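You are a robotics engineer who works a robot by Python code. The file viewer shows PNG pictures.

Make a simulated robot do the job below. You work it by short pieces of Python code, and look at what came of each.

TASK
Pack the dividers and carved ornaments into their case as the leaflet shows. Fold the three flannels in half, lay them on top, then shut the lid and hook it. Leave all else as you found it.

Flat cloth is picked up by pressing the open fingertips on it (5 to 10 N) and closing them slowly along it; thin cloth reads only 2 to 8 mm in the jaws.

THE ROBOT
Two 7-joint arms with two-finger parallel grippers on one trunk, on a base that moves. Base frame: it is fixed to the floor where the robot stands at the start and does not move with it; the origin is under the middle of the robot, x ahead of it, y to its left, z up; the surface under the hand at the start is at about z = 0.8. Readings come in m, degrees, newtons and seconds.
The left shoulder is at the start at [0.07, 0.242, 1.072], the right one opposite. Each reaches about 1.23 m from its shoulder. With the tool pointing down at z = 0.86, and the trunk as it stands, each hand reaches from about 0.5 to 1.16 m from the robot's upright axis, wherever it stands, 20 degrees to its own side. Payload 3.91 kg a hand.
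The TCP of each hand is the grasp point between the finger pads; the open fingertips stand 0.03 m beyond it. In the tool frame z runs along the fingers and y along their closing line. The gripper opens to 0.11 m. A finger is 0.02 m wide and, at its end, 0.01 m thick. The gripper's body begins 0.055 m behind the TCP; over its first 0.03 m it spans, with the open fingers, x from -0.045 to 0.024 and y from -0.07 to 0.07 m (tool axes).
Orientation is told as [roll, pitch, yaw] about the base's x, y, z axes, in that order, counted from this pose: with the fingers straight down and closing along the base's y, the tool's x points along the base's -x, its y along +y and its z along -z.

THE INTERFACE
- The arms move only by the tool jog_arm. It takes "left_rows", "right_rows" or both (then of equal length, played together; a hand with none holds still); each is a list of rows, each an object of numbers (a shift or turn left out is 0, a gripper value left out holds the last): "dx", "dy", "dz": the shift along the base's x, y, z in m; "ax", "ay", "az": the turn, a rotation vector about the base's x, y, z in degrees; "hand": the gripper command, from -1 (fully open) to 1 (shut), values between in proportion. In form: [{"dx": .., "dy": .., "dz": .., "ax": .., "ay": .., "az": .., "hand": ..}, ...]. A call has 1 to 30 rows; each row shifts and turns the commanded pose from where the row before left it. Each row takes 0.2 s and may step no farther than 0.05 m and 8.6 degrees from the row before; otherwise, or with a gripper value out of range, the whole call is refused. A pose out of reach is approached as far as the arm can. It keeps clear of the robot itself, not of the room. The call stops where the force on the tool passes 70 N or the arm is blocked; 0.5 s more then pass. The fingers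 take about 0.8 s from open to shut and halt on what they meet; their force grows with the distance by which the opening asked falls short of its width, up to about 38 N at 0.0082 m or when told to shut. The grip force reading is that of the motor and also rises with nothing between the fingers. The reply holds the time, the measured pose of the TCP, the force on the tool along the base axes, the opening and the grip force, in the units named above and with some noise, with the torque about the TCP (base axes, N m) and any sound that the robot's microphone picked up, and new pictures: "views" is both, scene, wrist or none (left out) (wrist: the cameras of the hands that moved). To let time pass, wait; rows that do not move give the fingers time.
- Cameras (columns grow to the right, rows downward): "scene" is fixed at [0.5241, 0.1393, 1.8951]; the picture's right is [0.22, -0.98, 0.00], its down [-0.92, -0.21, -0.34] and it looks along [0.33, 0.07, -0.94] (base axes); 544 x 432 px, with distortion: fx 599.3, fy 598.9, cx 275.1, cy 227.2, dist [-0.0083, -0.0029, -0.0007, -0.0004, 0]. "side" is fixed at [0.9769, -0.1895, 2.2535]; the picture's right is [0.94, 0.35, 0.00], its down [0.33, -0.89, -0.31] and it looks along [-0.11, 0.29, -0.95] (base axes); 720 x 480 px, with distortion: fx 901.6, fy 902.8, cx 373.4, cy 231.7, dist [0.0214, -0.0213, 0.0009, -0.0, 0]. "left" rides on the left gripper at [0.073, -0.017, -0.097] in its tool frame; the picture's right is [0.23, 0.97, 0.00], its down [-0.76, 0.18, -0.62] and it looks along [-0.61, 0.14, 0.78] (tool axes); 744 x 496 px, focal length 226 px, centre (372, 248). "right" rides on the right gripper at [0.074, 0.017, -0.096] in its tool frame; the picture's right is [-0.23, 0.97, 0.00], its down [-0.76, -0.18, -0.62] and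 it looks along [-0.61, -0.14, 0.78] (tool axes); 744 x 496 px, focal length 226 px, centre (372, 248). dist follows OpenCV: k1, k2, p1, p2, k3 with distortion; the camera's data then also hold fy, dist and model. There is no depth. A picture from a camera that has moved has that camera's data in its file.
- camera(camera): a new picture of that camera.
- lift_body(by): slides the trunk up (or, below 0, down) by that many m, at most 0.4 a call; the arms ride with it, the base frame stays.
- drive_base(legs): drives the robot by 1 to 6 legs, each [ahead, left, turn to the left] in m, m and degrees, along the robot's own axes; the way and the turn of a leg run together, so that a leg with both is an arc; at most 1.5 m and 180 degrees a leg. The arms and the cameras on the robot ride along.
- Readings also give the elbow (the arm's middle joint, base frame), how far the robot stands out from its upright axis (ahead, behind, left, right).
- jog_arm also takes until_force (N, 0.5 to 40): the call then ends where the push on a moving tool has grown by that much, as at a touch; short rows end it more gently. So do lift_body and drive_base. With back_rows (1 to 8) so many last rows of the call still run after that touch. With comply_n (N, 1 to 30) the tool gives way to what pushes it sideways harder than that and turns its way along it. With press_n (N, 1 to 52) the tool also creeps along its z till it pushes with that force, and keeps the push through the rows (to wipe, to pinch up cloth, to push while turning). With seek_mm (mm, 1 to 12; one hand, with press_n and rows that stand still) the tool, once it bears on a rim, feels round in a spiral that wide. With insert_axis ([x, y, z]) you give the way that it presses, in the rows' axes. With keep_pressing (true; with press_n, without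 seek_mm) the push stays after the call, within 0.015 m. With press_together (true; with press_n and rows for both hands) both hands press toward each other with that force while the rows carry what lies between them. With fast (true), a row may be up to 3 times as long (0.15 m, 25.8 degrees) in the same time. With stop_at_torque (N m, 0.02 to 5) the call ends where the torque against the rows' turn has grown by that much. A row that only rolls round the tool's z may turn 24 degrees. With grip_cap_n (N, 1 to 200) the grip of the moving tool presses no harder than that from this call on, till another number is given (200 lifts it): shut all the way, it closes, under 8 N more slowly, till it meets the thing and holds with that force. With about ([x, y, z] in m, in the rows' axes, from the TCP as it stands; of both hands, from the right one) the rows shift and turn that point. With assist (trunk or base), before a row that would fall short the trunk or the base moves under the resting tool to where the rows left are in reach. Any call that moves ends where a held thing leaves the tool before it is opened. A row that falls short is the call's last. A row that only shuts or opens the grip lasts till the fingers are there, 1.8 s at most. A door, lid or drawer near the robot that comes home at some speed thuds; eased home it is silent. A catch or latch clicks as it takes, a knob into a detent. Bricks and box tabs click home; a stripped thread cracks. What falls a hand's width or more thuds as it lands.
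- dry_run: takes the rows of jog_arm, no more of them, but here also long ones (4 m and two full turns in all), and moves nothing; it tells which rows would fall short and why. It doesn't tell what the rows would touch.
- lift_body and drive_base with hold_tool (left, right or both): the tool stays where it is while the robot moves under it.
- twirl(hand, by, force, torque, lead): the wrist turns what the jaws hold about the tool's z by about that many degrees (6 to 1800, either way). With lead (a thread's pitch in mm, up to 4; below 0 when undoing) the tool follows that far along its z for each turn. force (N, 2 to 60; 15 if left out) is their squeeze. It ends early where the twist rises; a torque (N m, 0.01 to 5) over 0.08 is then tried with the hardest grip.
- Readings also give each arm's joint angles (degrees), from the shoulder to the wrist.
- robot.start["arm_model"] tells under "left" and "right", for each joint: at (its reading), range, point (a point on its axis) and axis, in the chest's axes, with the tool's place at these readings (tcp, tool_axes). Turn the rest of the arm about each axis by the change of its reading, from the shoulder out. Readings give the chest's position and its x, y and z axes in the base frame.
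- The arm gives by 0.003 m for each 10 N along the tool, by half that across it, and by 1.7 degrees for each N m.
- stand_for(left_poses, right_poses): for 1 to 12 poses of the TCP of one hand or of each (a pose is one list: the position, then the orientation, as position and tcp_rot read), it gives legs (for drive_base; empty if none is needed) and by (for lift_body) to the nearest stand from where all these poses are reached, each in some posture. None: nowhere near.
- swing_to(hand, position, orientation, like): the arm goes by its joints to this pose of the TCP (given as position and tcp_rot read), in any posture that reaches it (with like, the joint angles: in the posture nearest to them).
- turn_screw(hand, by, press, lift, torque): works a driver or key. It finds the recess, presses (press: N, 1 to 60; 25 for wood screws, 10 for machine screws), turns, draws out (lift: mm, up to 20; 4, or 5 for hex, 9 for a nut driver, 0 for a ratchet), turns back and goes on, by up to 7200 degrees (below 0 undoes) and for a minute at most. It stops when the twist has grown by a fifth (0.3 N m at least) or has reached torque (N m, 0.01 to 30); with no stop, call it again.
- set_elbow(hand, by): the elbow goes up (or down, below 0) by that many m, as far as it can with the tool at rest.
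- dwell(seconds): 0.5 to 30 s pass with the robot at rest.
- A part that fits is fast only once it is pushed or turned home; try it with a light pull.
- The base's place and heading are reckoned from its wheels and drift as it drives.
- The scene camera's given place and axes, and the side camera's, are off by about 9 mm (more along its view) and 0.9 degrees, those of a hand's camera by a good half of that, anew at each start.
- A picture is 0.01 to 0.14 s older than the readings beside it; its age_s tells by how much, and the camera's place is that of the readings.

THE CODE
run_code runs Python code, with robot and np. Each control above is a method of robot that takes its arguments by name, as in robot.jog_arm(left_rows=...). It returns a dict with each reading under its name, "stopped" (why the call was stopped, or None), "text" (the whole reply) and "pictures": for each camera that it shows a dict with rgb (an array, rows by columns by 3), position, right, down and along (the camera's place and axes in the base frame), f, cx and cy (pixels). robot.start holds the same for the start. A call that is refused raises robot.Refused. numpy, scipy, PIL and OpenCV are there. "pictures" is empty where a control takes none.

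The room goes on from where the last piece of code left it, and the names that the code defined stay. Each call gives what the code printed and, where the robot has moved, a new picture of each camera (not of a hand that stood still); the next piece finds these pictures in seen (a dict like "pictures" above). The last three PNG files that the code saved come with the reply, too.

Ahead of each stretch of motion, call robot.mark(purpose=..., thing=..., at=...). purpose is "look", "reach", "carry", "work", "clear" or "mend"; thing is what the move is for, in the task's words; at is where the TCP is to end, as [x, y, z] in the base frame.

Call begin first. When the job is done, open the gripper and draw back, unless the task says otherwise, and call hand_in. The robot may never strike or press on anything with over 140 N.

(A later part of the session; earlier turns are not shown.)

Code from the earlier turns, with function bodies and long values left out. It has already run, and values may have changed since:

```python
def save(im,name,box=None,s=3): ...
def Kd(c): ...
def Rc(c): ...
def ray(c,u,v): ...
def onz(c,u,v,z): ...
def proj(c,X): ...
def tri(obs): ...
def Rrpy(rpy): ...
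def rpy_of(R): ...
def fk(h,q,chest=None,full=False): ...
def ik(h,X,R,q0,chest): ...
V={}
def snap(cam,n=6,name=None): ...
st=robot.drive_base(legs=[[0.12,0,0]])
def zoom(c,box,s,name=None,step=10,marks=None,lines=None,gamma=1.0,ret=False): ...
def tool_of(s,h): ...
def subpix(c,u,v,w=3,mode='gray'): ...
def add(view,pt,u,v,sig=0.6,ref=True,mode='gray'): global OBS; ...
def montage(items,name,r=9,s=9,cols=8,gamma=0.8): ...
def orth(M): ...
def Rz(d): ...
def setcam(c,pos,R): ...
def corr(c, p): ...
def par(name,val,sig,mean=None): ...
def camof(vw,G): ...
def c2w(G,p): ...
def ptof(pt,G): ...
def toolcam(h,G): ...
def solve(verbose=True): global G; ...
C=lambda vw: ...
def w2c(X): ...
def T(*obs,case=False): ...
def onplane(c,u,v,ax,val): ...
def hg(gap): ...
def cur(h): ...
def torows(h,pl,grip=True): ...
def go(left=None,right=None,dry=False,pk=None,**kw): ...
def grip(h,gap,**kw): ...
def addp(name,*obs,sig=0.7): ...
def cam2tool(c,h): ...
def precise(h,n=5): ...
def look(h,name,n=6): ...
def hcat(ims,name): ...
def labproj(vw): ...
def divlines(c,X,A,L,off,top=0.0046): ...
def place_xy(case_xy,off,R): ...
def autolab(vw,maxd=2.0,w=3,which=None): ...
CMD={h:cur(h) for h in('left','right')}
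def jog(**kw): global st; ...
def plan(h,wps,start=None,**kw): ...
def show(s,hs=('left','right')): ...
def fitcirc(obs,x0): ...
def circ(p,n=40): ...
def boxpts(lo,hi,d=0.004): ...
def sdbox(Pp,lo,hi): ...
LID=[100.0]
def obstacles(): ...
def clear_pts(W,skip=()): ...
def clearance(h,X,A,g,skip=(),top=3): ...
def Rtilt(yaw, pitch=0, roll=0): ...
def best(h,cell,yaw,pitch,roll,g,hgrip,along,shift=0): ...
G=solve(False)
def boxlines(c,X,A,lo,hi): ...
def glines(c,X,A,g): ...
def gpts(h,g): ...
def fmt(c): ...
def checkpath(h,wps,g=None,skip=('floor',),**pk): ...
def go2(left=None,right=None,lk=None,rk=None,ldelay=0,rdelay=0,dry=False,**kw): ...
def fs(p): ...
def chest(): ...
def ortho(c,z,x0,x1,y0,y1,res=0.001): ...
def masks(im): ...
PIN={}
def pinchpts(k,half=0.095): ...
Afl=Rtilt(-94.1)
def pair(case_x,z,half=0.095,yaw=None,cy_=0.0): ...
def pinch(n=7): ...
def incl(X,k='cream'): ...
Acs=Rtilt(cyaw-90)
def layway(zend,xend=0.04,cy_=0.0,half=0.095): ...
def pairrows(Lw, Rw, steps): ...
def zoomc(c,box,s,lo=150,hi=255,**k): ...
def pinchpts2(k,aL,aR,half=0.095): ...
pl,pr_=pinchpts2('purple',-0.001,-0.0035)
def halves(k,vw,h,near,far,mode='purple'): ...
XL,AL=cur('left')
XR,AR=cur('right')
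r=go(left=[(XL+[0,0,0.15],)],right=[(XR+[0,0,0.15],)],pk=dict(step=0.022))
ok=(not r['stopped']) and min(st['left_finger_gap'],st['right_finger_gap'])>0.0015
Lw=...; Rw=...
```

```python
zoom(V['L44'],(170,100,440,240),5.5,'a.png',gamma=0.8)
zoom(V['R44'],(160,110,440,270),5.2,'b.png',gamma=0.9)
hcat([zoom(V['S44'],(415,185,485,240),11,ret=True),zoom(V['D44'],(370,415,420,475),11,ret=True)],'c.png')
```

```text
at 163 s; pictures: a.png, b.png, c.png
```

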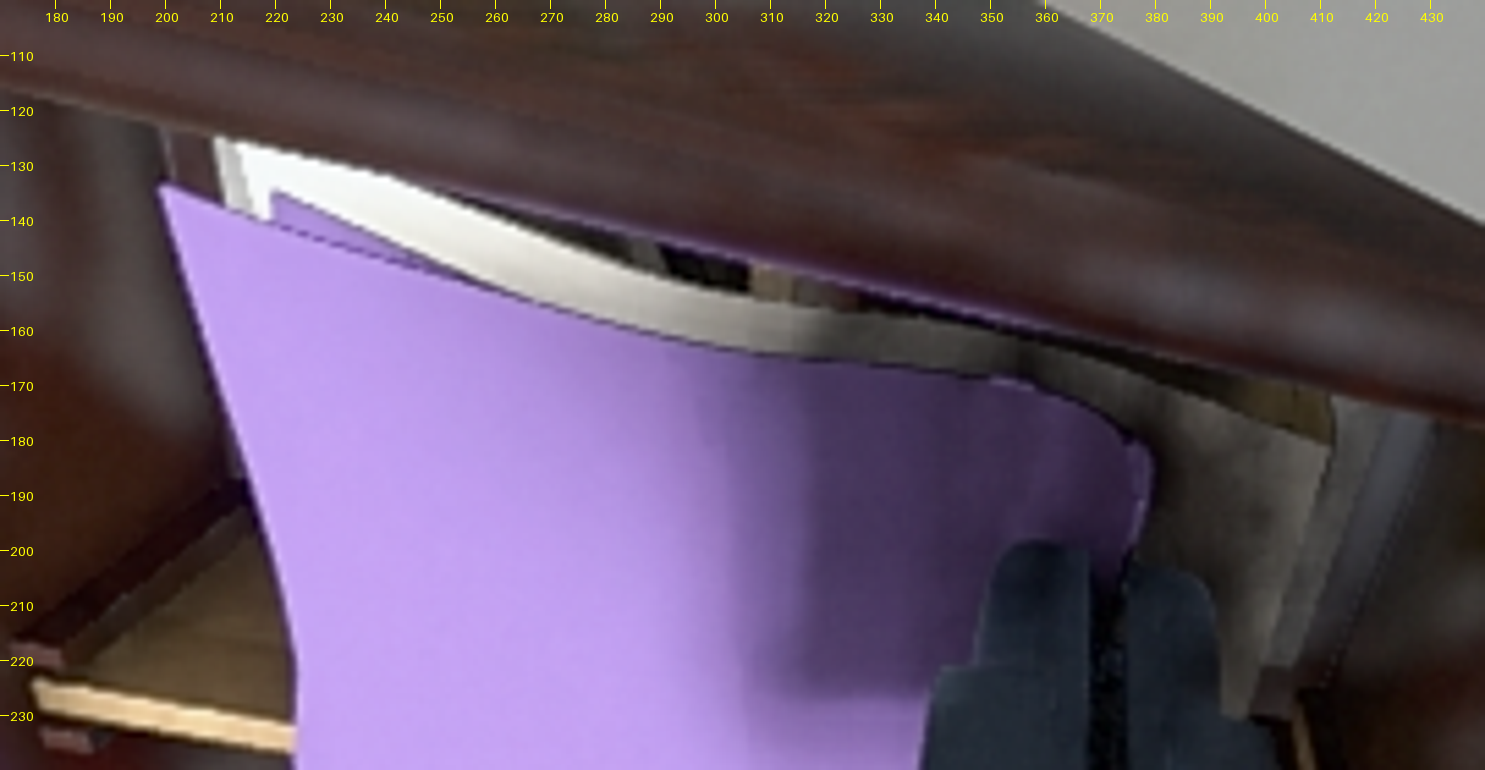

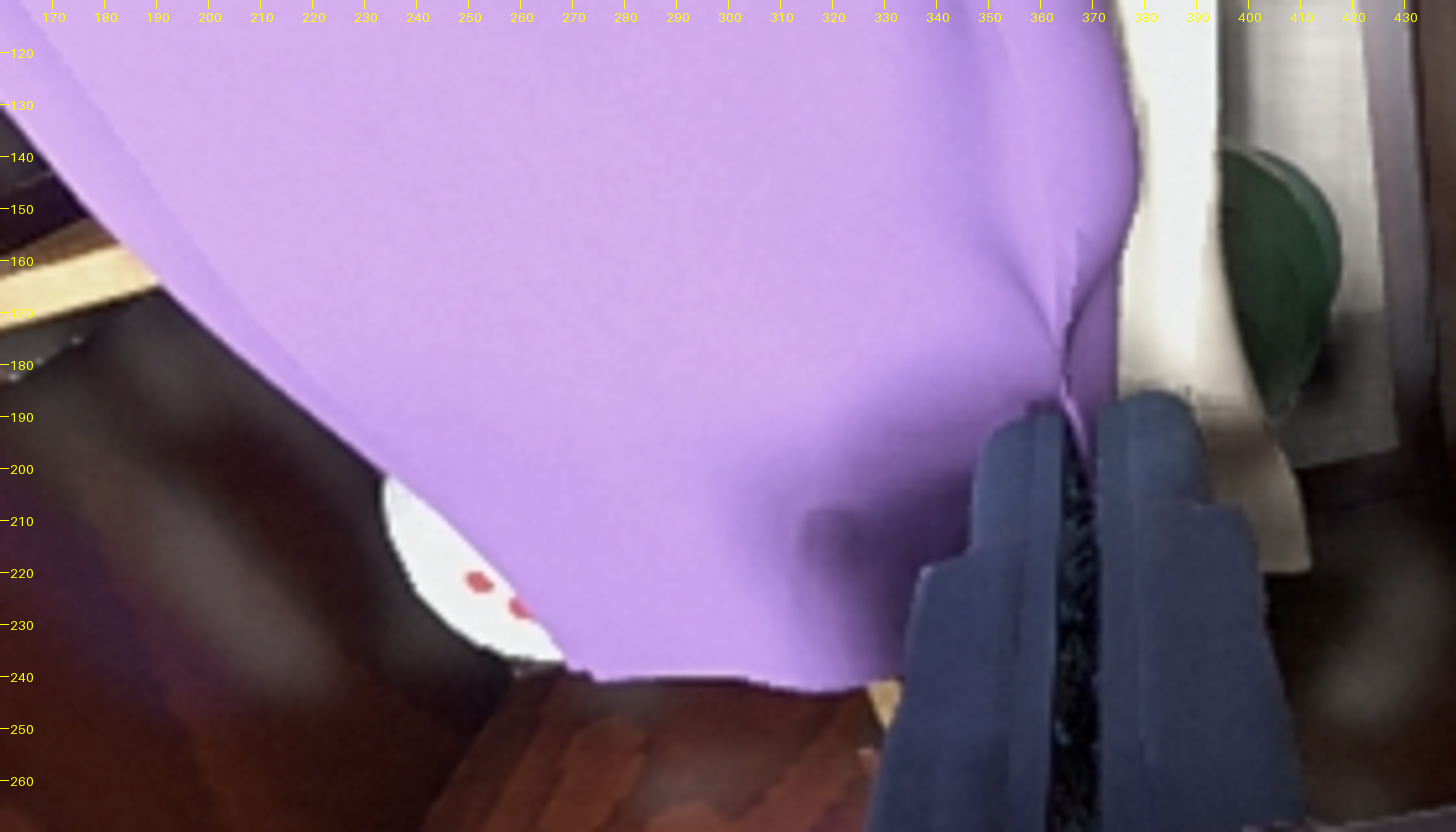

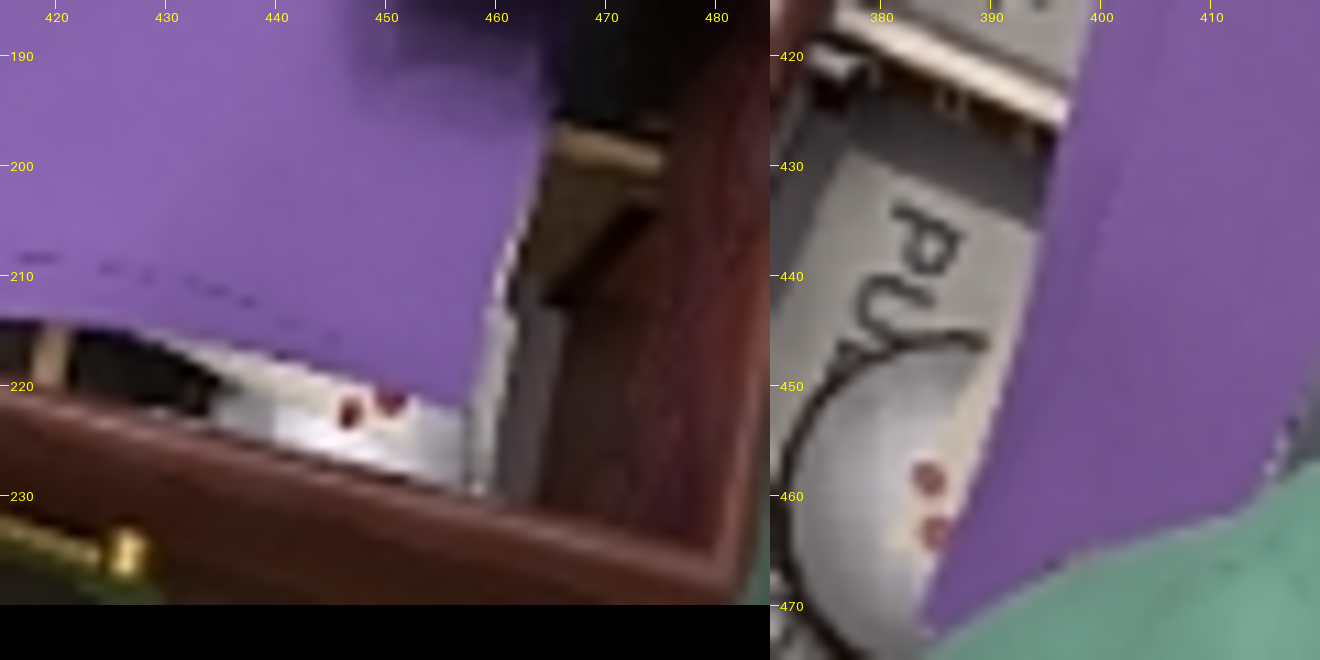

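```python
XL,AL=cur('left'); XR,AR=cur('right')
robot.mark(purpose='clear',thing='purple flannel',at=(XR+[0,0,0.09]).tolist())
jog(left_rows=[dict(hand=hg(0.018))],right_rows=[dict(hand=hg(0.018))])
pl,pr_=pinchpts2('grey',-0.001,-0.0005)
Lw=[(XL+[0,0,0.04],),(XL+[-0.025,0,0.10],),([0.93,0.22,1.0],None,0.03),(pl+[0.015,-0.03,0.97],Afl,0.05),(pl+[0,0,0.91],),(pl+[0,0,0.834],)]
Rw=[(XR+[0,0,0.04],),(XR+[-0.025,0,0.10],),([0.919,0.22-0.189,1.0],None,0.03),(pr_+[0.015,-0.03,0.97],Afl,0.05),(pr_+[0,0,0.91],),(pr_+[0,0,0.834],)]
pk=dict(rad=[0.02,0.03,0.05,0.03,0.02],step=0.036)
print(checkpath('left',Lw,skip=('floor','table'),**pk),checkpath('right',Rw,skip=('floor','table'),**pk))
go(left=Lw,right=Rw,pk=pk,dry=True)
robot.mark(purpose='reach',thing='grey flannel',at=(pr_+[0,0,0.83]).tolist())
go(left=Lw,right=Rw,pk=pk)
look('left','L45'); look('right','R45'); snap('scene',6,'S45'); snap('side',6,'D45')
hcat([zoom(V['S45'],(300,90,510,260),4,gamma=0.8,step=50,ret=True),zoom(V['D45'],(335,280,560,480),3.4,gamma=0.8,step=50,ret=True)],'a.png')
```

```text
left [1.066, 0.1028, 0.9004] [-0.1, 0.1, -93.2] F [0.0, -0.1, 0.3] T [0.01, -0.01, 0.01] gap 0.0182 grip 0.1 q [98.5, 25.5, -101.2, 74.1, 98.9, -84.6, -45.9]
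right [1.0559, -0.0863, 0.901] [-0.4, -0.4, -93.2] F [0.4, 0.2, -0.3] T [-0.03, 0.04, 0.0] gap 0.0182 grip 0.1 q [98.7, 25.1, -101.3, 75.4, -80.9, 84.8, -37.5]
  t 164.3 stopped None []
[(13.2, 'body', 'lid', 0), (25.8, 'body', 'lid', 1), (44.8, 'body', 'leaf', 2)] [(11.9, 'body', 'lid', 0), (22.4, 'body', 'lid', 1), (41.7, 'body', 'lid', 2)]
23 rows every row is in reach
left [0.7648, 0.5677, 0.8331] [-0.1, -0.1, -94.2] F [-0.1, -0.2, 0.0] T [0.03, -0.01, 0.0] gap 0.0493 grip 0.1 q [99.7, 81.4, -105.2, 110.9, 89.0, -84.1, -64.8]
right [0.7515, 0.378, 0.8324] [-0.1, 0.0, -94.3] F [0.2, 0.1, 0.0] T [-0.01, 0.02, 0.0] gap 0.0493 grip 0.0 q [98.1, -9.6, -103.1, 83.2, -80.5, 76.4, 5.2]
  t 170.0 stopped None []
at 170 s; pictures: scene, right, left, side, a.png
```

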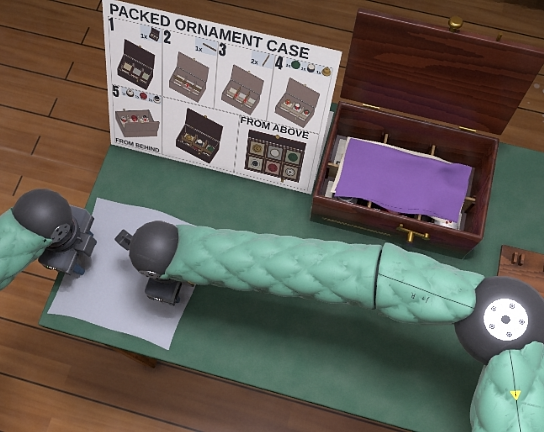

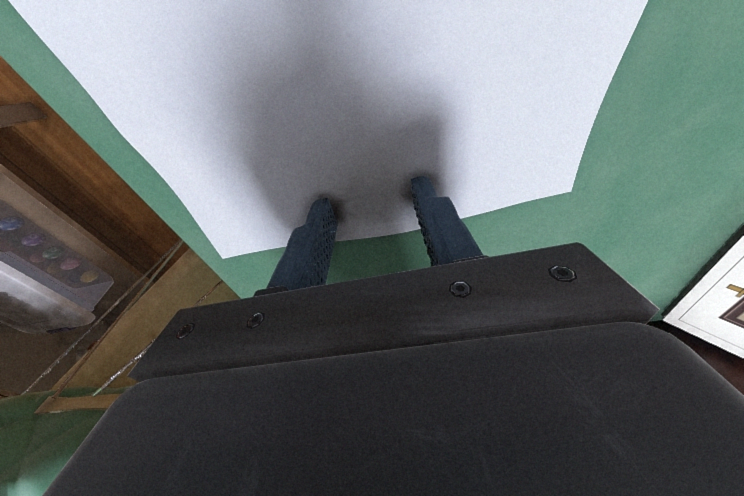

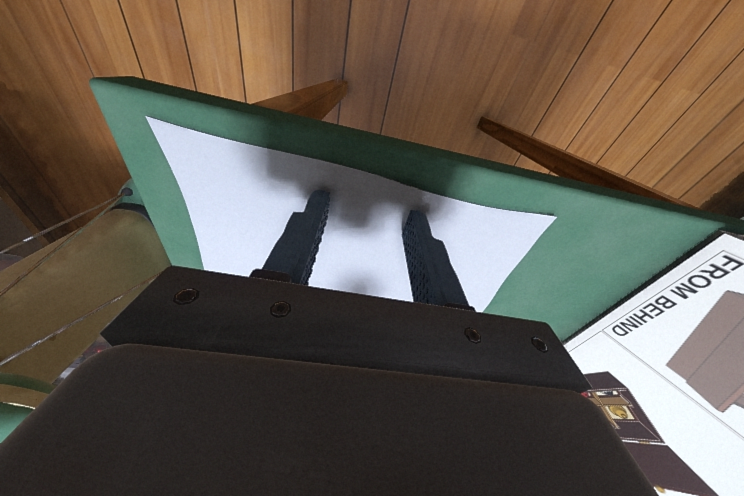

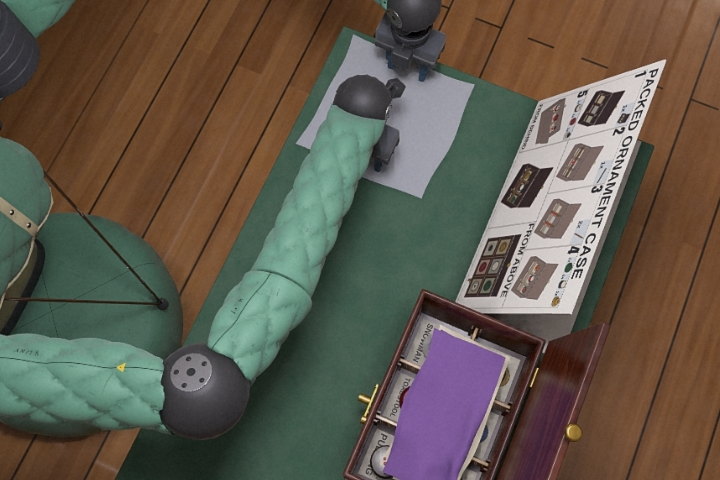

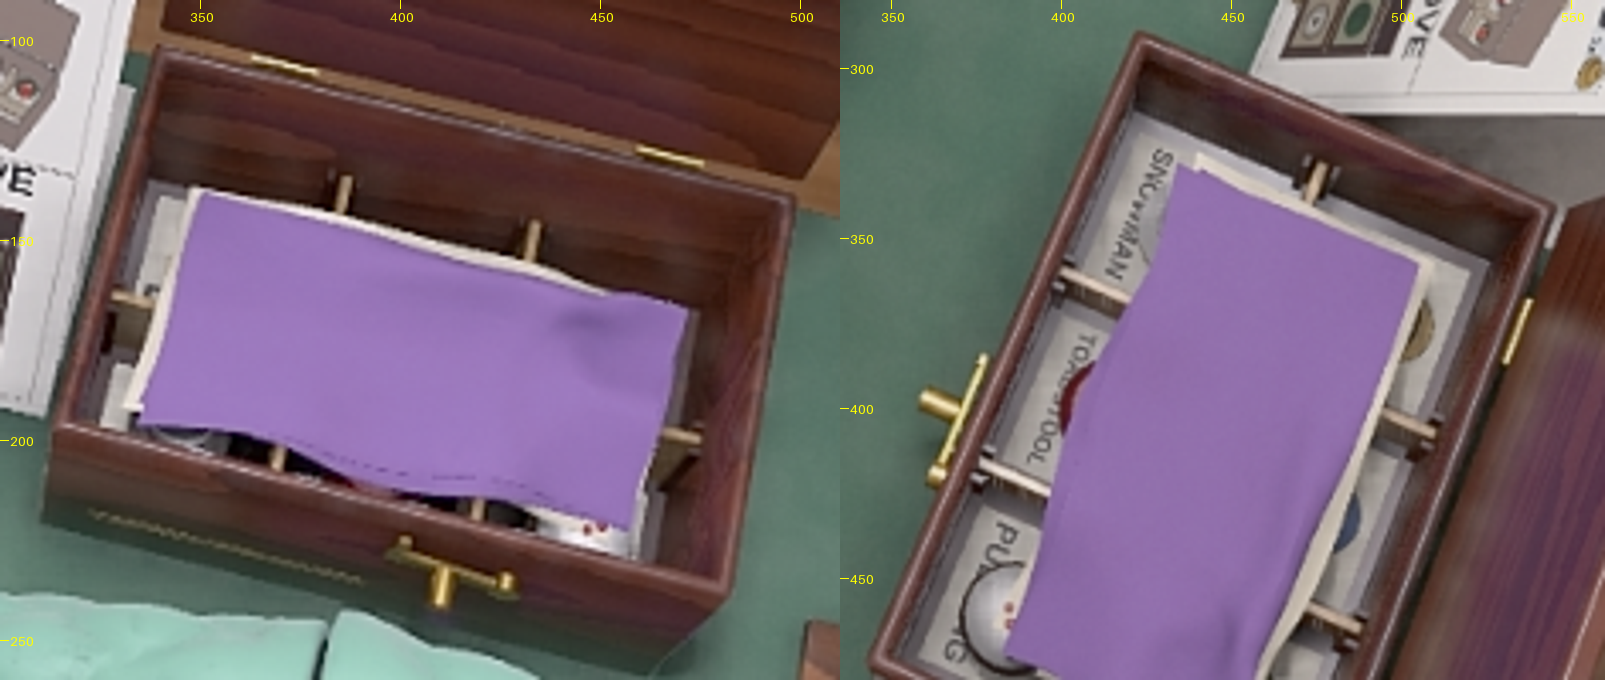

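```python
halves('grey','R45','right',(222,258),(572,190),'gray'); halves('grey','L45','left',(145,116),(557,216),'gray')
robot.mark(purpose='work',thing='grey flannel',at=(pr_+[0,0,0.828]).tolist())
pinch()
look('left','L46'); look('right','R46')
```

```text
right tcp [ 0.0011 -0.0969] corners [array([-0.1191, -0.1173]), array([ 0.12  , -0.1197])] near 0.1202 far 0.1189
left tcp [-0.0013  0.0922] corners [array([-0.121 ,  0.1196]), array([0.1189, 0.1173])] near 0.1197 far 0.1202
left [0.7645, 0.5675, 0.8308] [0.3, -0.1, -94.2] F [0.7, -1.2, 6.6] T [0.05, -0.04, 0.01] gap 0.0026 grip 37.9 q [99.2, 81.5, -104.9, 111.0, 88.6, -83.6, -64.9]
right [0.7516, 0.3791, 0.8312] [-0.2, -0.3, -94.1] F [0.8, 0.5, 6.4] T [-0.07, 0.03, 0.0] gap 0.0022 grip 37.7 q [97.9, -9.9, -103.2, 82.7, -80.3, 76.7, 4.8]
  t 174.2 stopped None []
at 174 s; pictures: scene, right, left, side
```

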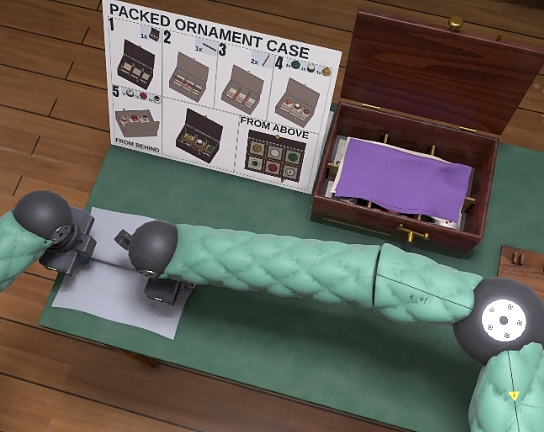

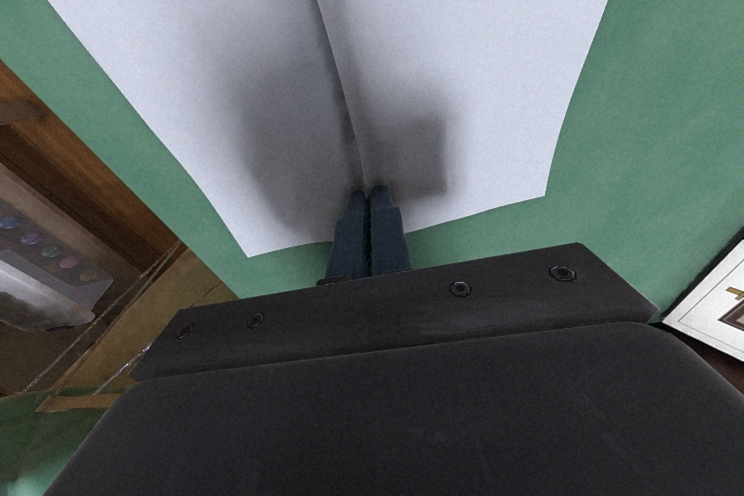

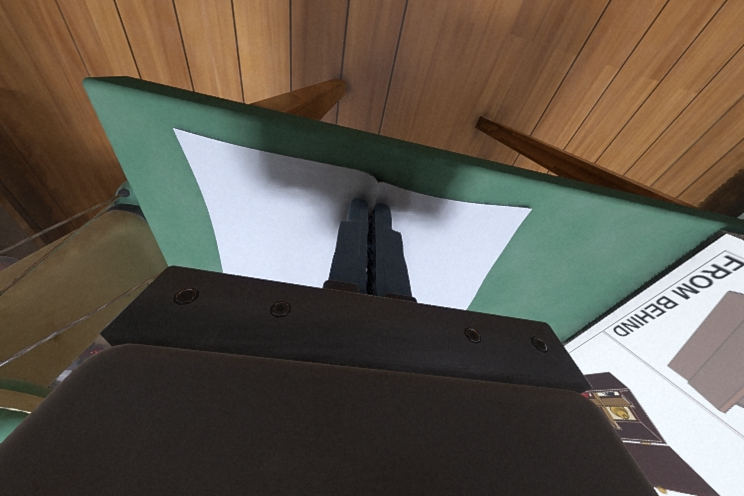

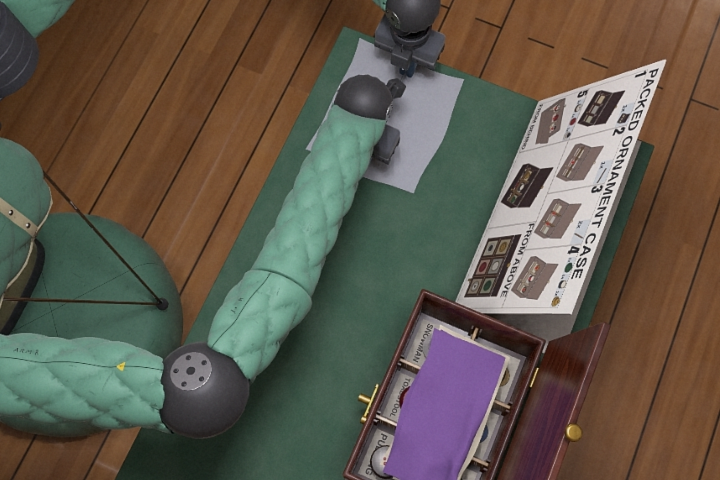

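```python
halves('grey','R46','right',(247,257),(545,195),'gray'); halves('grey','L46','left',(173,127),(532,208),'gray')
XL,AL=cur('left'); XR,AR=cur('right')
robot.mark(purpose='work',thing='grey flannel',at=[float(XR[0]),float(XR[1]),0.98])
r=go(left=[(XL+[0,0,0.15],)],right=[(XR+[0,0,0.15],)],pk=dict(step=0.022))
ok=(not r['stopped']) and min(st['left_finger_gap'],st['right_finger_gap'])>0.0015
if ok:
    half=np.linalg.norm((CMD['left'][0]-CMD['right'][0])[:2])/2-0.0003; print(half)
    Lw=[];Rw=[]
    for x,z in [(-0.20,1.025),(-0.10,1.015),(-0.035,0.972),(0.030,0.938),(0.04,0.909)]:
        a,b=pair(x,z,half); Lw.append((a,Acs)); Rw.append((b,Acs))
    res=pairrows(Lw,Rw,[0.042,0.017]); rows={h+'_rows':torows(h,res[h]) for h in res}; N=len(rows['left_rows']); print(N)
    for h in res: print(h,sorted([(clearance(h,p,R,0.003,top=1)[0],i) for i,(p,R,g) in enumerate(res[h][1])])[:2])
    robot.mark(purpose='carry',thing='grey flannel',at=Rw[-1][0].tolist())
    if N<=30: jog(**rows)
    else:
        k=N-30; jog(**{a:v[:k] for a,v in rows.items()}); jog(**{a:v[k:] for a,v in rows.items()})
    look('left','L47'); look('right','R47'); snap('scene',6,'S47'); snap('side',6,'D47')
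    hcat([zoom(V['S47'],(300,90,510,260),4,gamma=0.8,step=50,ret=True),zoom(V['D47'],(335,280,560,480),3.4,gamma=0.8,step=50,ret=True)],'a.png')
```

```text
right tcp [ 0.0012 -0.0959] corners [array([-0.0991, -0.1194]), array([ 0.1042, -0.1167])] near 0.1003 far 0.1030
left tcp [-0.0017  0.0921] corners [array([-0.1073,  0.1179]), array([0.0977, 0.119 ])] near 0.1056 far 0.0994
left [0.7642, 0.568, 0.9775] [0.0, -0.1, -94.2] F [-0.1, -1.0, -0.1] T [0.01, -0.01, 0.0] gap 0.0026 grip 38.2 q [108.0, 81.0, -98.3, 110.3, 95.5, -97.5, -64.8]
right [0.7531, 0.3786, 0.9779] [-0.3, -0.3, -94.2] F [0.2, 1.1, -0.1] T [-0.03, 0.03, -0.01] gap 0.0022 grip 37.8 q [105.6, -8.5, -95.3, 82.1, -73.8, 84.7, 3.3]
  t 176.6 stopped None []
0.09395662183634636
27
left [((np.float64(10.9), 'body', 'lid'), 26), ((np.float64(19.1), 'body', 'lid'), 25)]
right [((np.float64(10.9), 'body', 'lid'), 26), ((np.float64(19.1), 'body', 'lid'), 25)]
left [1.0677, 0.1018, 0.9062] [-0.3, 0.1, -92.8] F [-0.2, -0.3, 0.3] T [-0.01, 0.0, 0.0] gap 0.0026 grip 38.3 q [97.6, 25.4, -99.1, 73.6, 97.9, -86.3, -45.5]
right [1.0568, -0.0864, 0.9065] [-0.1, 0.1, -93.3] F [0.0, 0.3, -0.2] T [0.0, 0.02, -0.02] gap 0.0022 grip 38.5 q [98.9, 25.3, -100.9, 75.5, -80.8, 84.7, -37.5]
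  t 183.2 stopped None []
at 183 s; pictures: scene, right, left, side, a.png
```

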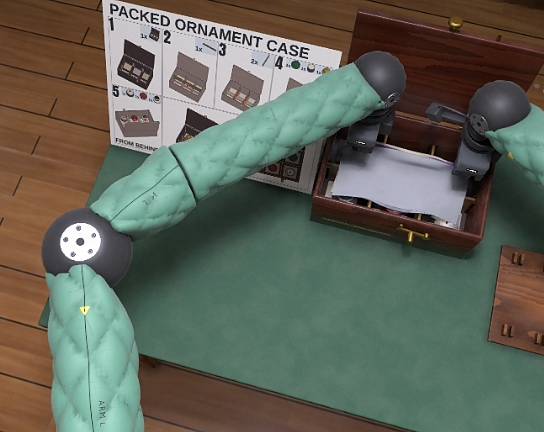

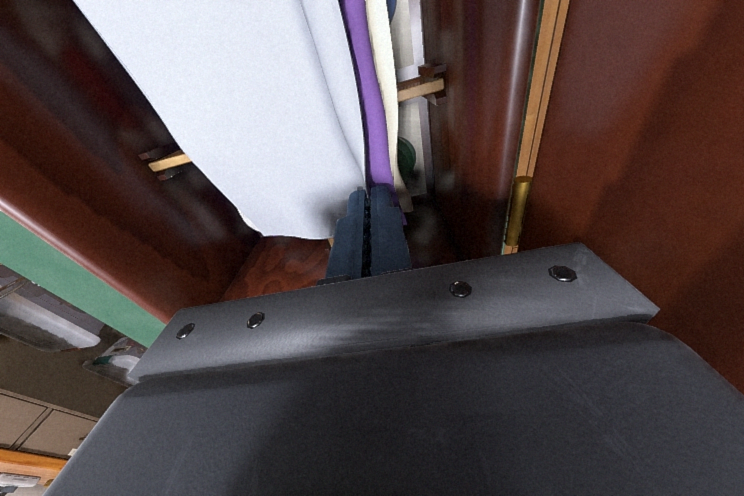

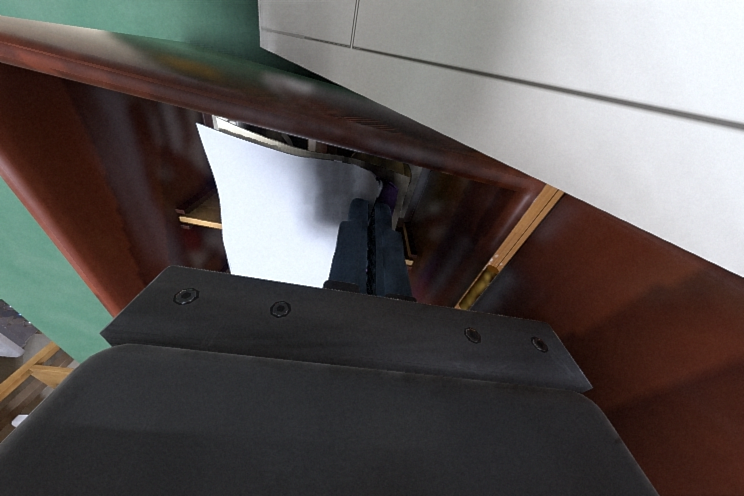

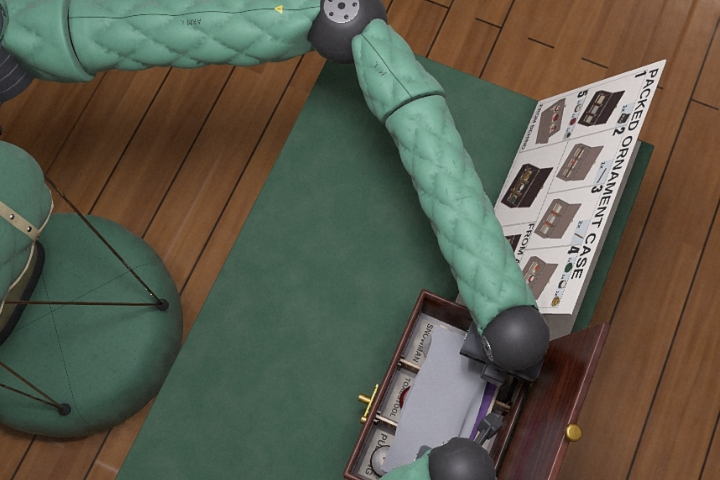

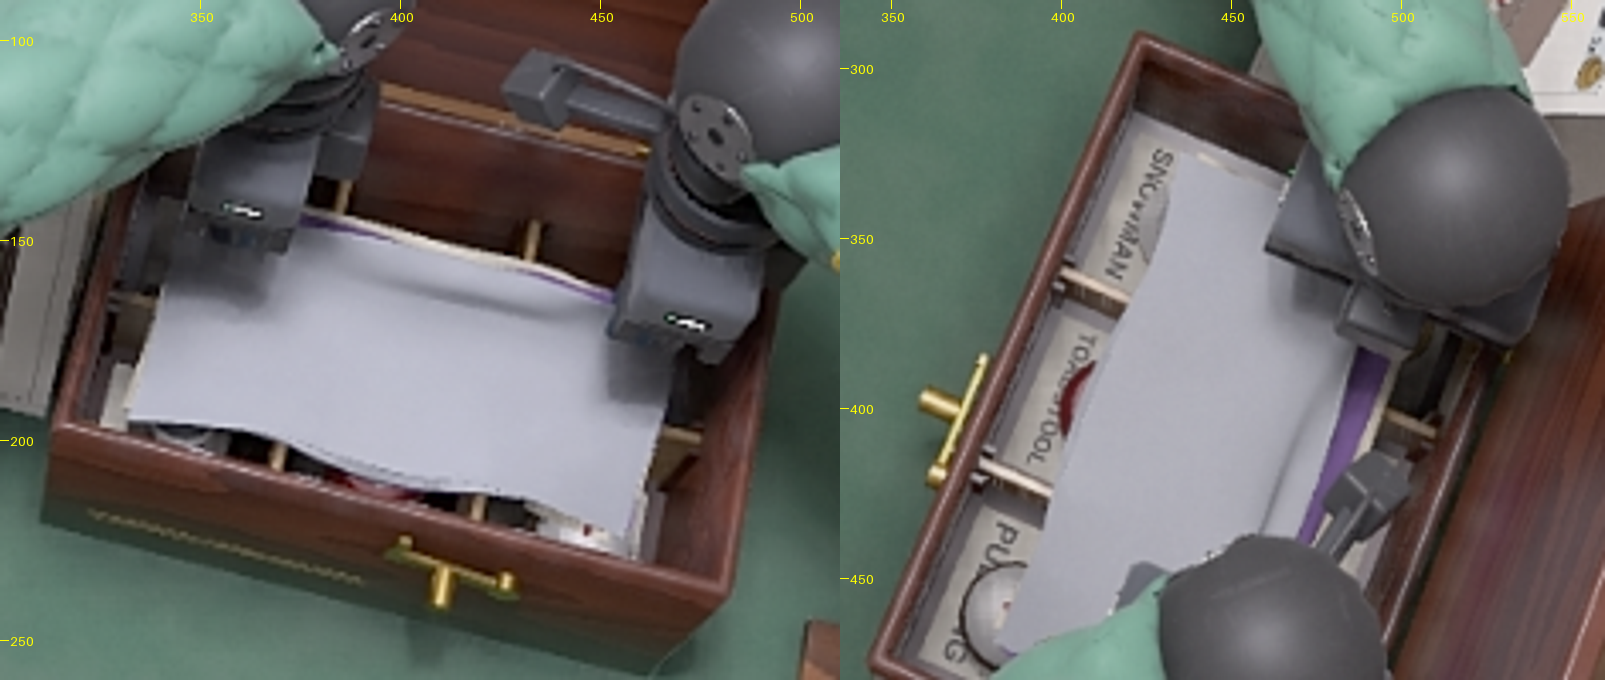

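```python
hcat([zoom(V['S45'],(435,5,520,55),11,gamma=0.65,ret=True,step=5),zoom(V['D45'],(550,410,600,480),9,gamma=0.65,ret=True,step=5)],'a.png')
a=zoom(V['L31'],(240,15,400,125),6,gamma=0.7,ret=True); b=zoom(V['L42'],(590,395,744,490),4.5,gamma=0.7,ret=True); hcat([a,b],'b.png')
a=zoom(V['L32'],(130,0,420,170),3.4,gamma=0.7,ret=True,step=20); b=zoom(V['R0'],(620,205,715,245),7,gamma=0.7,ret=True); hcat([a,b],'c.png')
```

```text
at 183 s; pictures: a.png, b.png, c.png
```

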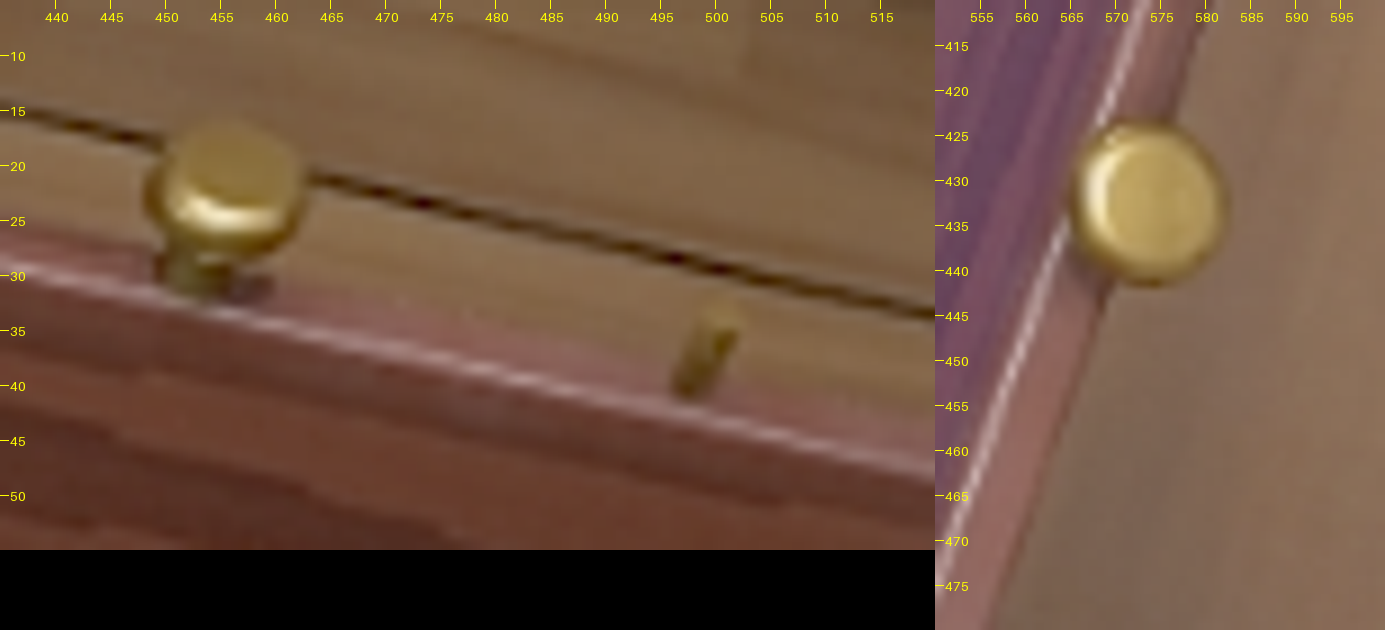

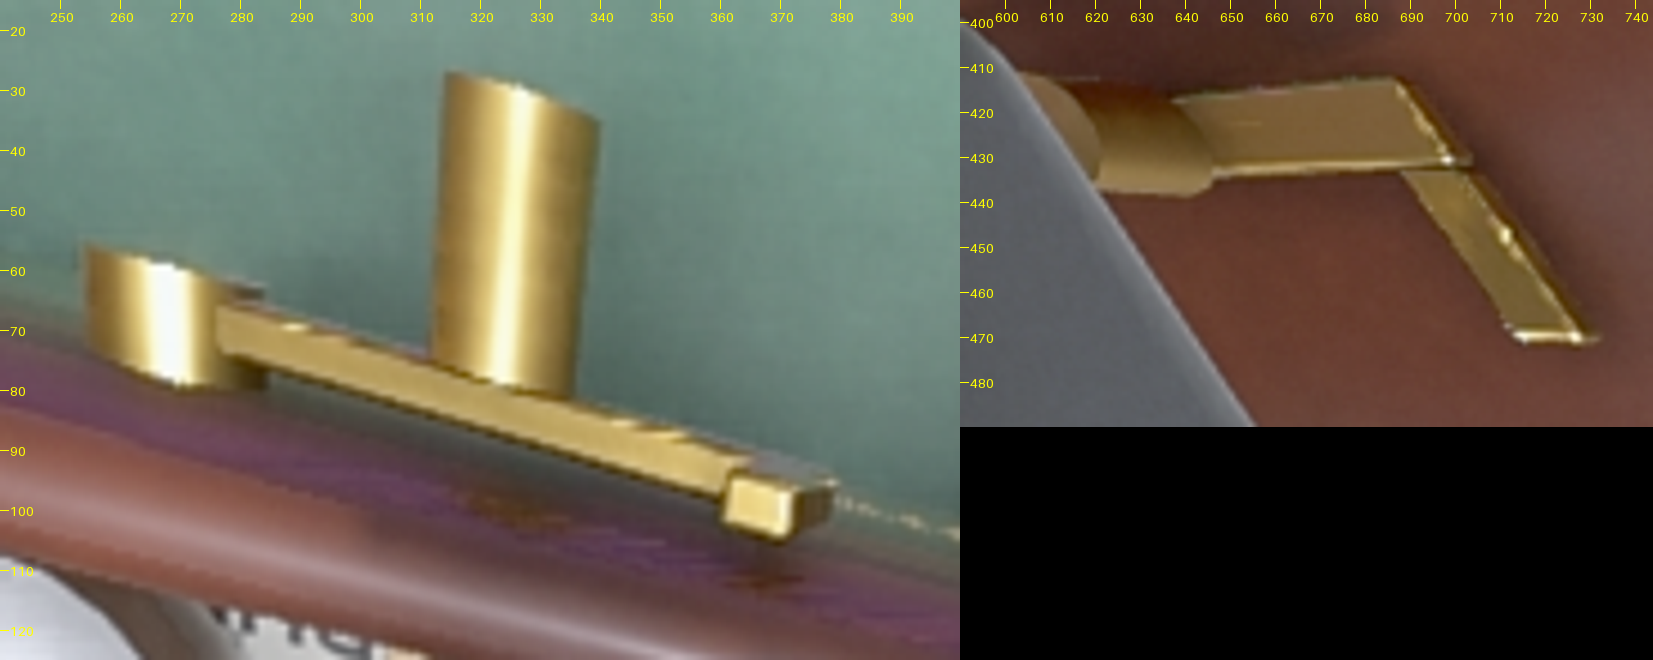

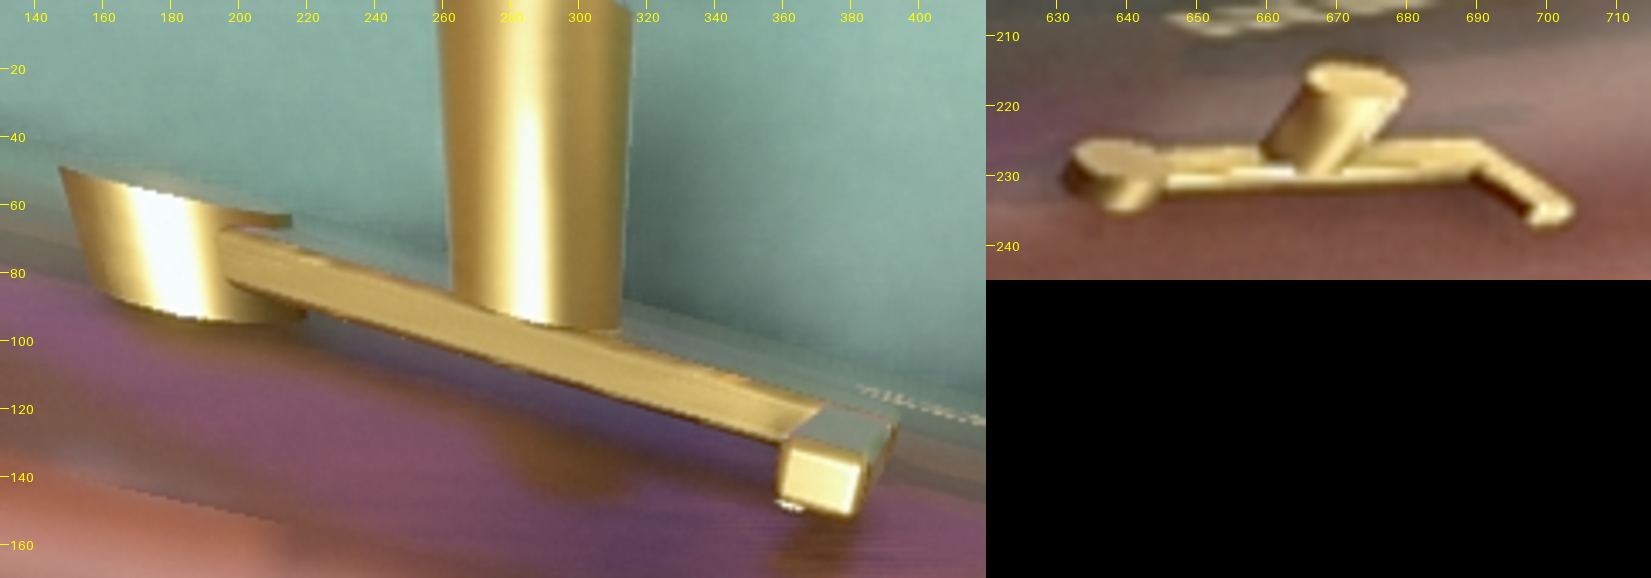

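```python
def oncase(c,u_,v_,n,d):  # intersect with plane n.p=d in the case frame
    o,r=ray(c,u_,v_); o=w2c(o); r=r@Rz(G['case'][2]); n=np.array(n,float); return o+r*(d-n@o)/(n@r)
print('pivot',T(('S1',426,238),('L1',107,170),('R1',689.5,139.5),('R2',664.7,185),('R0',638.3,227.7),('L31',269,59.5),('L32',181.5,56),case=True))
print('handle end',T(('L1',121.3,166),('R0',672.7,216.5),('L31',327,31.3),('D1',359,396.3),('S1',409.8,241.5),case=True))
print('bill top',T(('L31',366.3,99.7),('L32',371,141.5),('R0',700.5,235),('L42',721,470),('S1',401,225.3),('L1',132,188),case=True))
print('arm end',T(('L31',378.5,95.7),('L32',394,124),('L42',687,412.5),case=True))
print('handle dia',oncase(C('L31'),314,26.7,[0,0,1],0.881),oncase(C('L31'),340,35.5,[0,0,1],0.881),oncase(C('L31'),311.5,74,[0,0,1],0.881),oncase(C('L31'),335.5,81.5,[0,0,1],0.881))
print('knob top',T(('S45',456,20.7),('D45',574.7,432.5),case=True),'mid',T(('S45',455.3,22.7),('D45',573.5,432.5),case=True))
print('knob dia',np.linalg.norm(onz(C('D45'),565,432.5,1.135)-onz(C('D45'),582.3,432.5,1.135)))
print('lid corner',T(('S45',358,10.5),('D45',606,323),case=True))
print('hinge',T(('S1',362.7,104),('D1',538,367.7),case=True),T(('S1',379.7,108.2),('D1',530.5,387),case=True),T(('S1',459,127),('R44',523,252),case=True),T(('S1',475.7,131),('L18',392,286),case=True))
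a=np.radians(101); nrm=[np.sin(a),0,np.cos(a)]; dd=np.dot(nrm,[0.1479,0,1.137])
print('pin',oncase(C('S45'),500.7,34,nrm,dd),oncase(C('S45'),497.5,40,nrm,dd),'stem foot',oncase(C('S45'),452.7,30,nrm,dd))
hcat([zoom(V['R34'],(610,100,720,220),6,gamma=0.7,ret=True),zoom(V['R47'],(480,150,560,260),6,gamma=0.7,ret=True)],'a.png')
print(proj(C('R34'),c2w(G,[[0.103,0.106,0.922],[0.103,0.075,0.922]])),proj(C('R47'),c2w(G,[[0.103,-0.075,0.922],[0.103,-0.106,0.922]])))
```

```text
pivot (array([-0.1083, -0.0625,  0.8803]), [[-0.1, 0.4], [0.0, -0.3], [0.7, -0.5], [-1.8, 0.2], [1.0, 0.1], [-0.5, 1.9], [0.4, 3.8]])
handle end (array([-0.1247, -0.0347,  0.8859]), [[-0.2, -0.4], [0.6, 0.4], [-0.5, 1.8], [0.3, 0.4], [-0.3, 0.5]])
bill top (array([-0.1064, -0.0123,  0.9072]), [[-0.6, -0.4], [-2.0, -0.0], [0.3, -0.2], [6.9, -1.3], [0.4, 0.1], [-1.0, -0.7]])
arm end (array([-0.1078, -0.0066,  0.8868]), [[-0.3, -0.9], [-2.5, -1.8], [3.2, -0.2]])
handle dia [-0.1258 -0.0413  0.881 ] [-0.1256 -0.0293  0.881 ] [-0.1082 -0.0413  0.881 ] [-0.1079 -0.0291  0.881 ]
knob top (array([0.1488, 0.0006, 1.1378]), [[0.0, 0.0], [0.1, -0.1]]) mid (array([0.148 , 0.0006, 1.1342]), [[0.0, 0.0], [0.0, -0.0]])
knob dia 0.021010861677720722
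lid corner (array([0.1426, 0.1497, 1.1195]), [[0.1, 0.1], [0.1, -0.2]])
hinge (array([0.103 , 0.1062, 0.9219]), [[0.1, 0.1], [0.1, -0.1]]) (array([0.1025, 0.0744, 0.9228]), [[-0.1, -0.1], [-0.1, 0.1]]) (array([ 0.0813, -0.0675,  0.9573]), [[0.0, -0.1], [-0.6, -0.1]]) (array([ 0.1012, -0.1058,  0.923 ]), [[0.6, 0.7], [2.3, 0.5]])
pin [ 0.1471 -0.0697  1.1328] [ 0.1448 -0.0693  1.121 ] stem foot [0.1448 0.0004 1.1209]
[[683.4222 125.3178]
 [648.1665 187.9473]] [[522.1766 179.4507]
 [510.4523 244.3328]]
at 183 s; pictures: a.png
```

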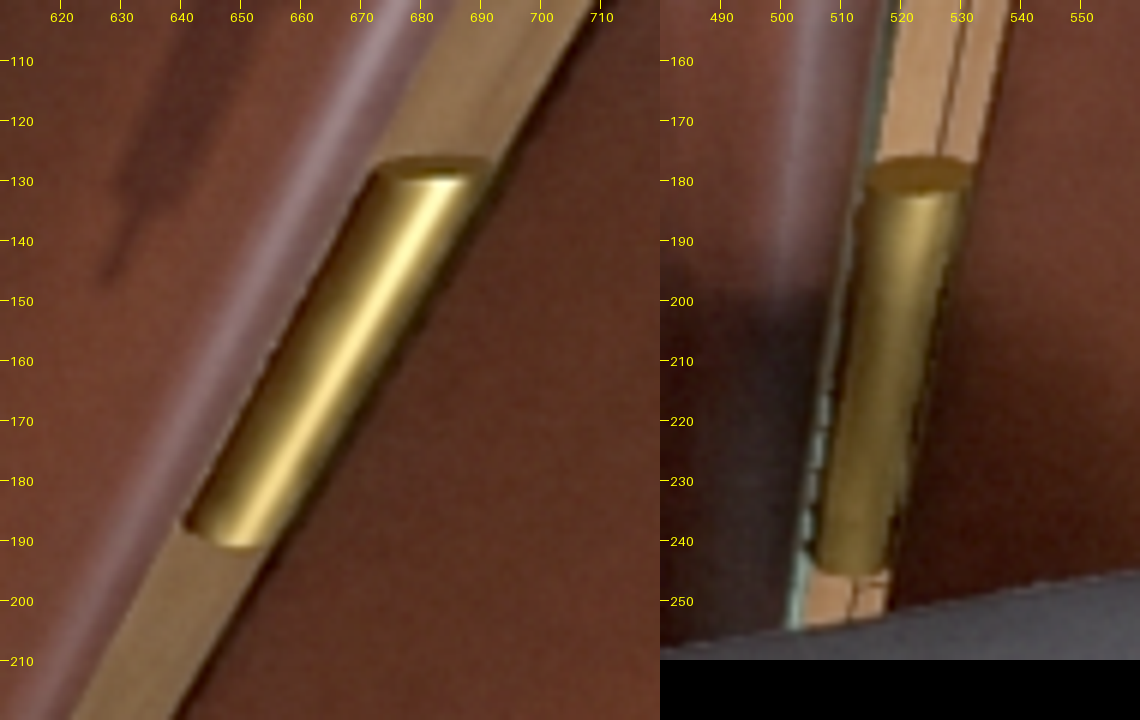

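```python
cx,cy,cyaw,zf=G['case']
HINGE=np.array([0.103,0,0.922]); LID[0]=102.0
Rkn=0.2169
def knob(a): return c2w(G,HINGE+[-Rkn*np.cos(np.radians(a)),0.0005,Rkn*np.sin(np.radians(a))])
A0=Rtilt(cyaw,-32); k0=knob(102.0); print(k0)
kT=k0-A0[:,2]*0.0235
XL,AL=cur('left'); XR,AR=cur('right')
Lw=[(XL+[0,0,0.04],),(XL+[-0.03,0,0.11],),([0.90,0.22,1.04],Rtilt(-75),0.04),([0.78,0.33,1.04],Rtilt(-60),0.04)]
Rw=[(XR+[0,0,0.04],),(XR+[-0.03,0,0.11],),([1.035,-0.06,1.14],Rtilt(-40,-18),0.045),(kT-A0[:,2]*0.075,A0),(kT-A0[:,2]*0.045,)]
lk=dict(rad=[0.02,0.03,0.05]); rk=dict(rad=[0.02,0.03,0.04,0.015])
print(checkpath('left',Lw,**lk),checkpath('right',Rw,**rk))
go2(left=Lw,right=Rw,lk=lk,rk=rk,dry=True)
for a_,th in((102,32),(60,42),(30,52),(0,62)):
    A=Rtilt(cyaw,-th); X=knob(a_)-A[:,2]*0.0235; LID[0]=a_
    print(a_,X,np.round(ik('right',X,A,np.array([105,20,-100,80,-100,75,-120.]),chest())[0]),fmt(clearance('right',X,A,0.021)))
LID[0]=102.0
```

```text
[1.1699 0.0029 1.1342]
[(15.5, 'body', 'lid', 0), (30.7, 'body', 'lid', 1), (49.4, 'body', 'leaf', 2)] [(15.0, 'body', 'lid', 0), (29.5, 'body', 'lid', 1), (45.0, 'fing', 'lid', 17)]
18 rows every row is in reach
102 [1.1574 0.0036 1.1541] [ 110.   14.  -97.   63.  -98.   77. -127.] [(0.3, 'fing', 'lid'), (85.0, 'body', 'lid'), (91.7, 'conn', 'lid')]
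60 [1.0008 0.0121 1.1273] [ 113.   25.  -98.   97. -110.   79. -102.] [(4.7, 'fing', 'lid'), (89.5, 'body', 'lid'), (93.7, 'conn', 'lid')]
30 [0.9188 0.0166 1.0449] [ 108.   28.  -99.  114. -129.   83.  -87.] [(4.1, 'fing', 'lid'), (88.9, 'body', 'lid'), (89.8, 'conn', 'lid')]
0 [0.8875 0.0183 0.933 ] [  97.   28. -103.  120. -151.   89.  -78.] [(1.5, 'fing', 'lid'), (6.7, 'fing', 'wF'), (59.3, 'fing', 'g-11')]
at 183 s; pictures: scene, side
```

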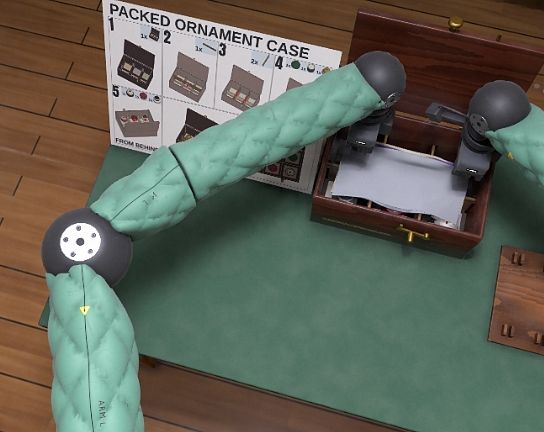

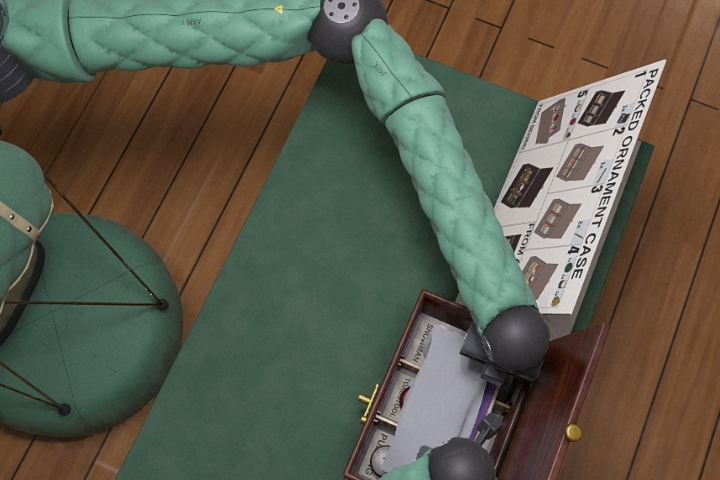

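```python
robot.mark(purpose='clear',thing='grey flannel',at=(XR+[0,0,0.09]).tolist())
jog(left_rows=[dict(hand=hg(0.018))],right_rows=[dict(hand=hg(0.018))])
robot.mark(purpose='reach',thing='lid knob',at=kT.tolist())
go2(left=Lw,right=Rw,lk=lk,rk=rk)
look('left','L48'); look('right','R48'); snap('scene',6,'S48'); snap('side',6,'D48')
hcat([zoom(V['S48'],(300,90,510,260),4,gamma=0.8,step=50,ret=True),zoom(V['D48'],(335,280,560,480),3.4,gamma=0.8,step=50,ret=True)],'a.png')
zoom(V['R48'],(300,110,450,250),7,'b.png',gamma=0.7,marks=proj(C('R48'),[k0]))
```

```text
left [1.0669, 0.1025, 0.9068] [-0.4, 0.1, -92.8] F [0.1, -0.3, 0.2] T [0.04, 0.01, 0.01] gap 0.0182 grip 0.2 q [97.6, 25.5, -99.0, 73.7, 97.9, -86.4, -45.5]
right [1.0561, -0.086, 0.9061] [-0.1, 0.1, -93.3] F [-0.1, 0.0, -0.2] T [0.0, -0.01, 0.0] gap 0.0182 grip 0.0 q [98.9, 25.3, -100.9, 75.6, -80.8, 84.7, -37.5]
  t 185.0 stopped None []
left [0.7803, 0.3293, 1.0385] [0.0, 0.1, -59.9] F [-0.1, -0.2, 0.1] T [0.02, -0.01, 0.0] gap 0.0394 grip 0.0 q [112.6, 62.7, -98.1, 117.1, 104.1, -95.9, -5.7]
right [1.133, 0.0038, 1.1903] [0.2, -31.7, -3.4] F [0.0, 0.6, 0.3] T [-0.06, 0.04, -0.04] gap 0.0442 grip 0.1 q [112.7, 15.8, -96.3, 66.0, -95.8, 79.3, -125.5]
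  t 189.8 stopped None []
at 190 s; pictures: scene, right, left, side, a.png, b.png
```

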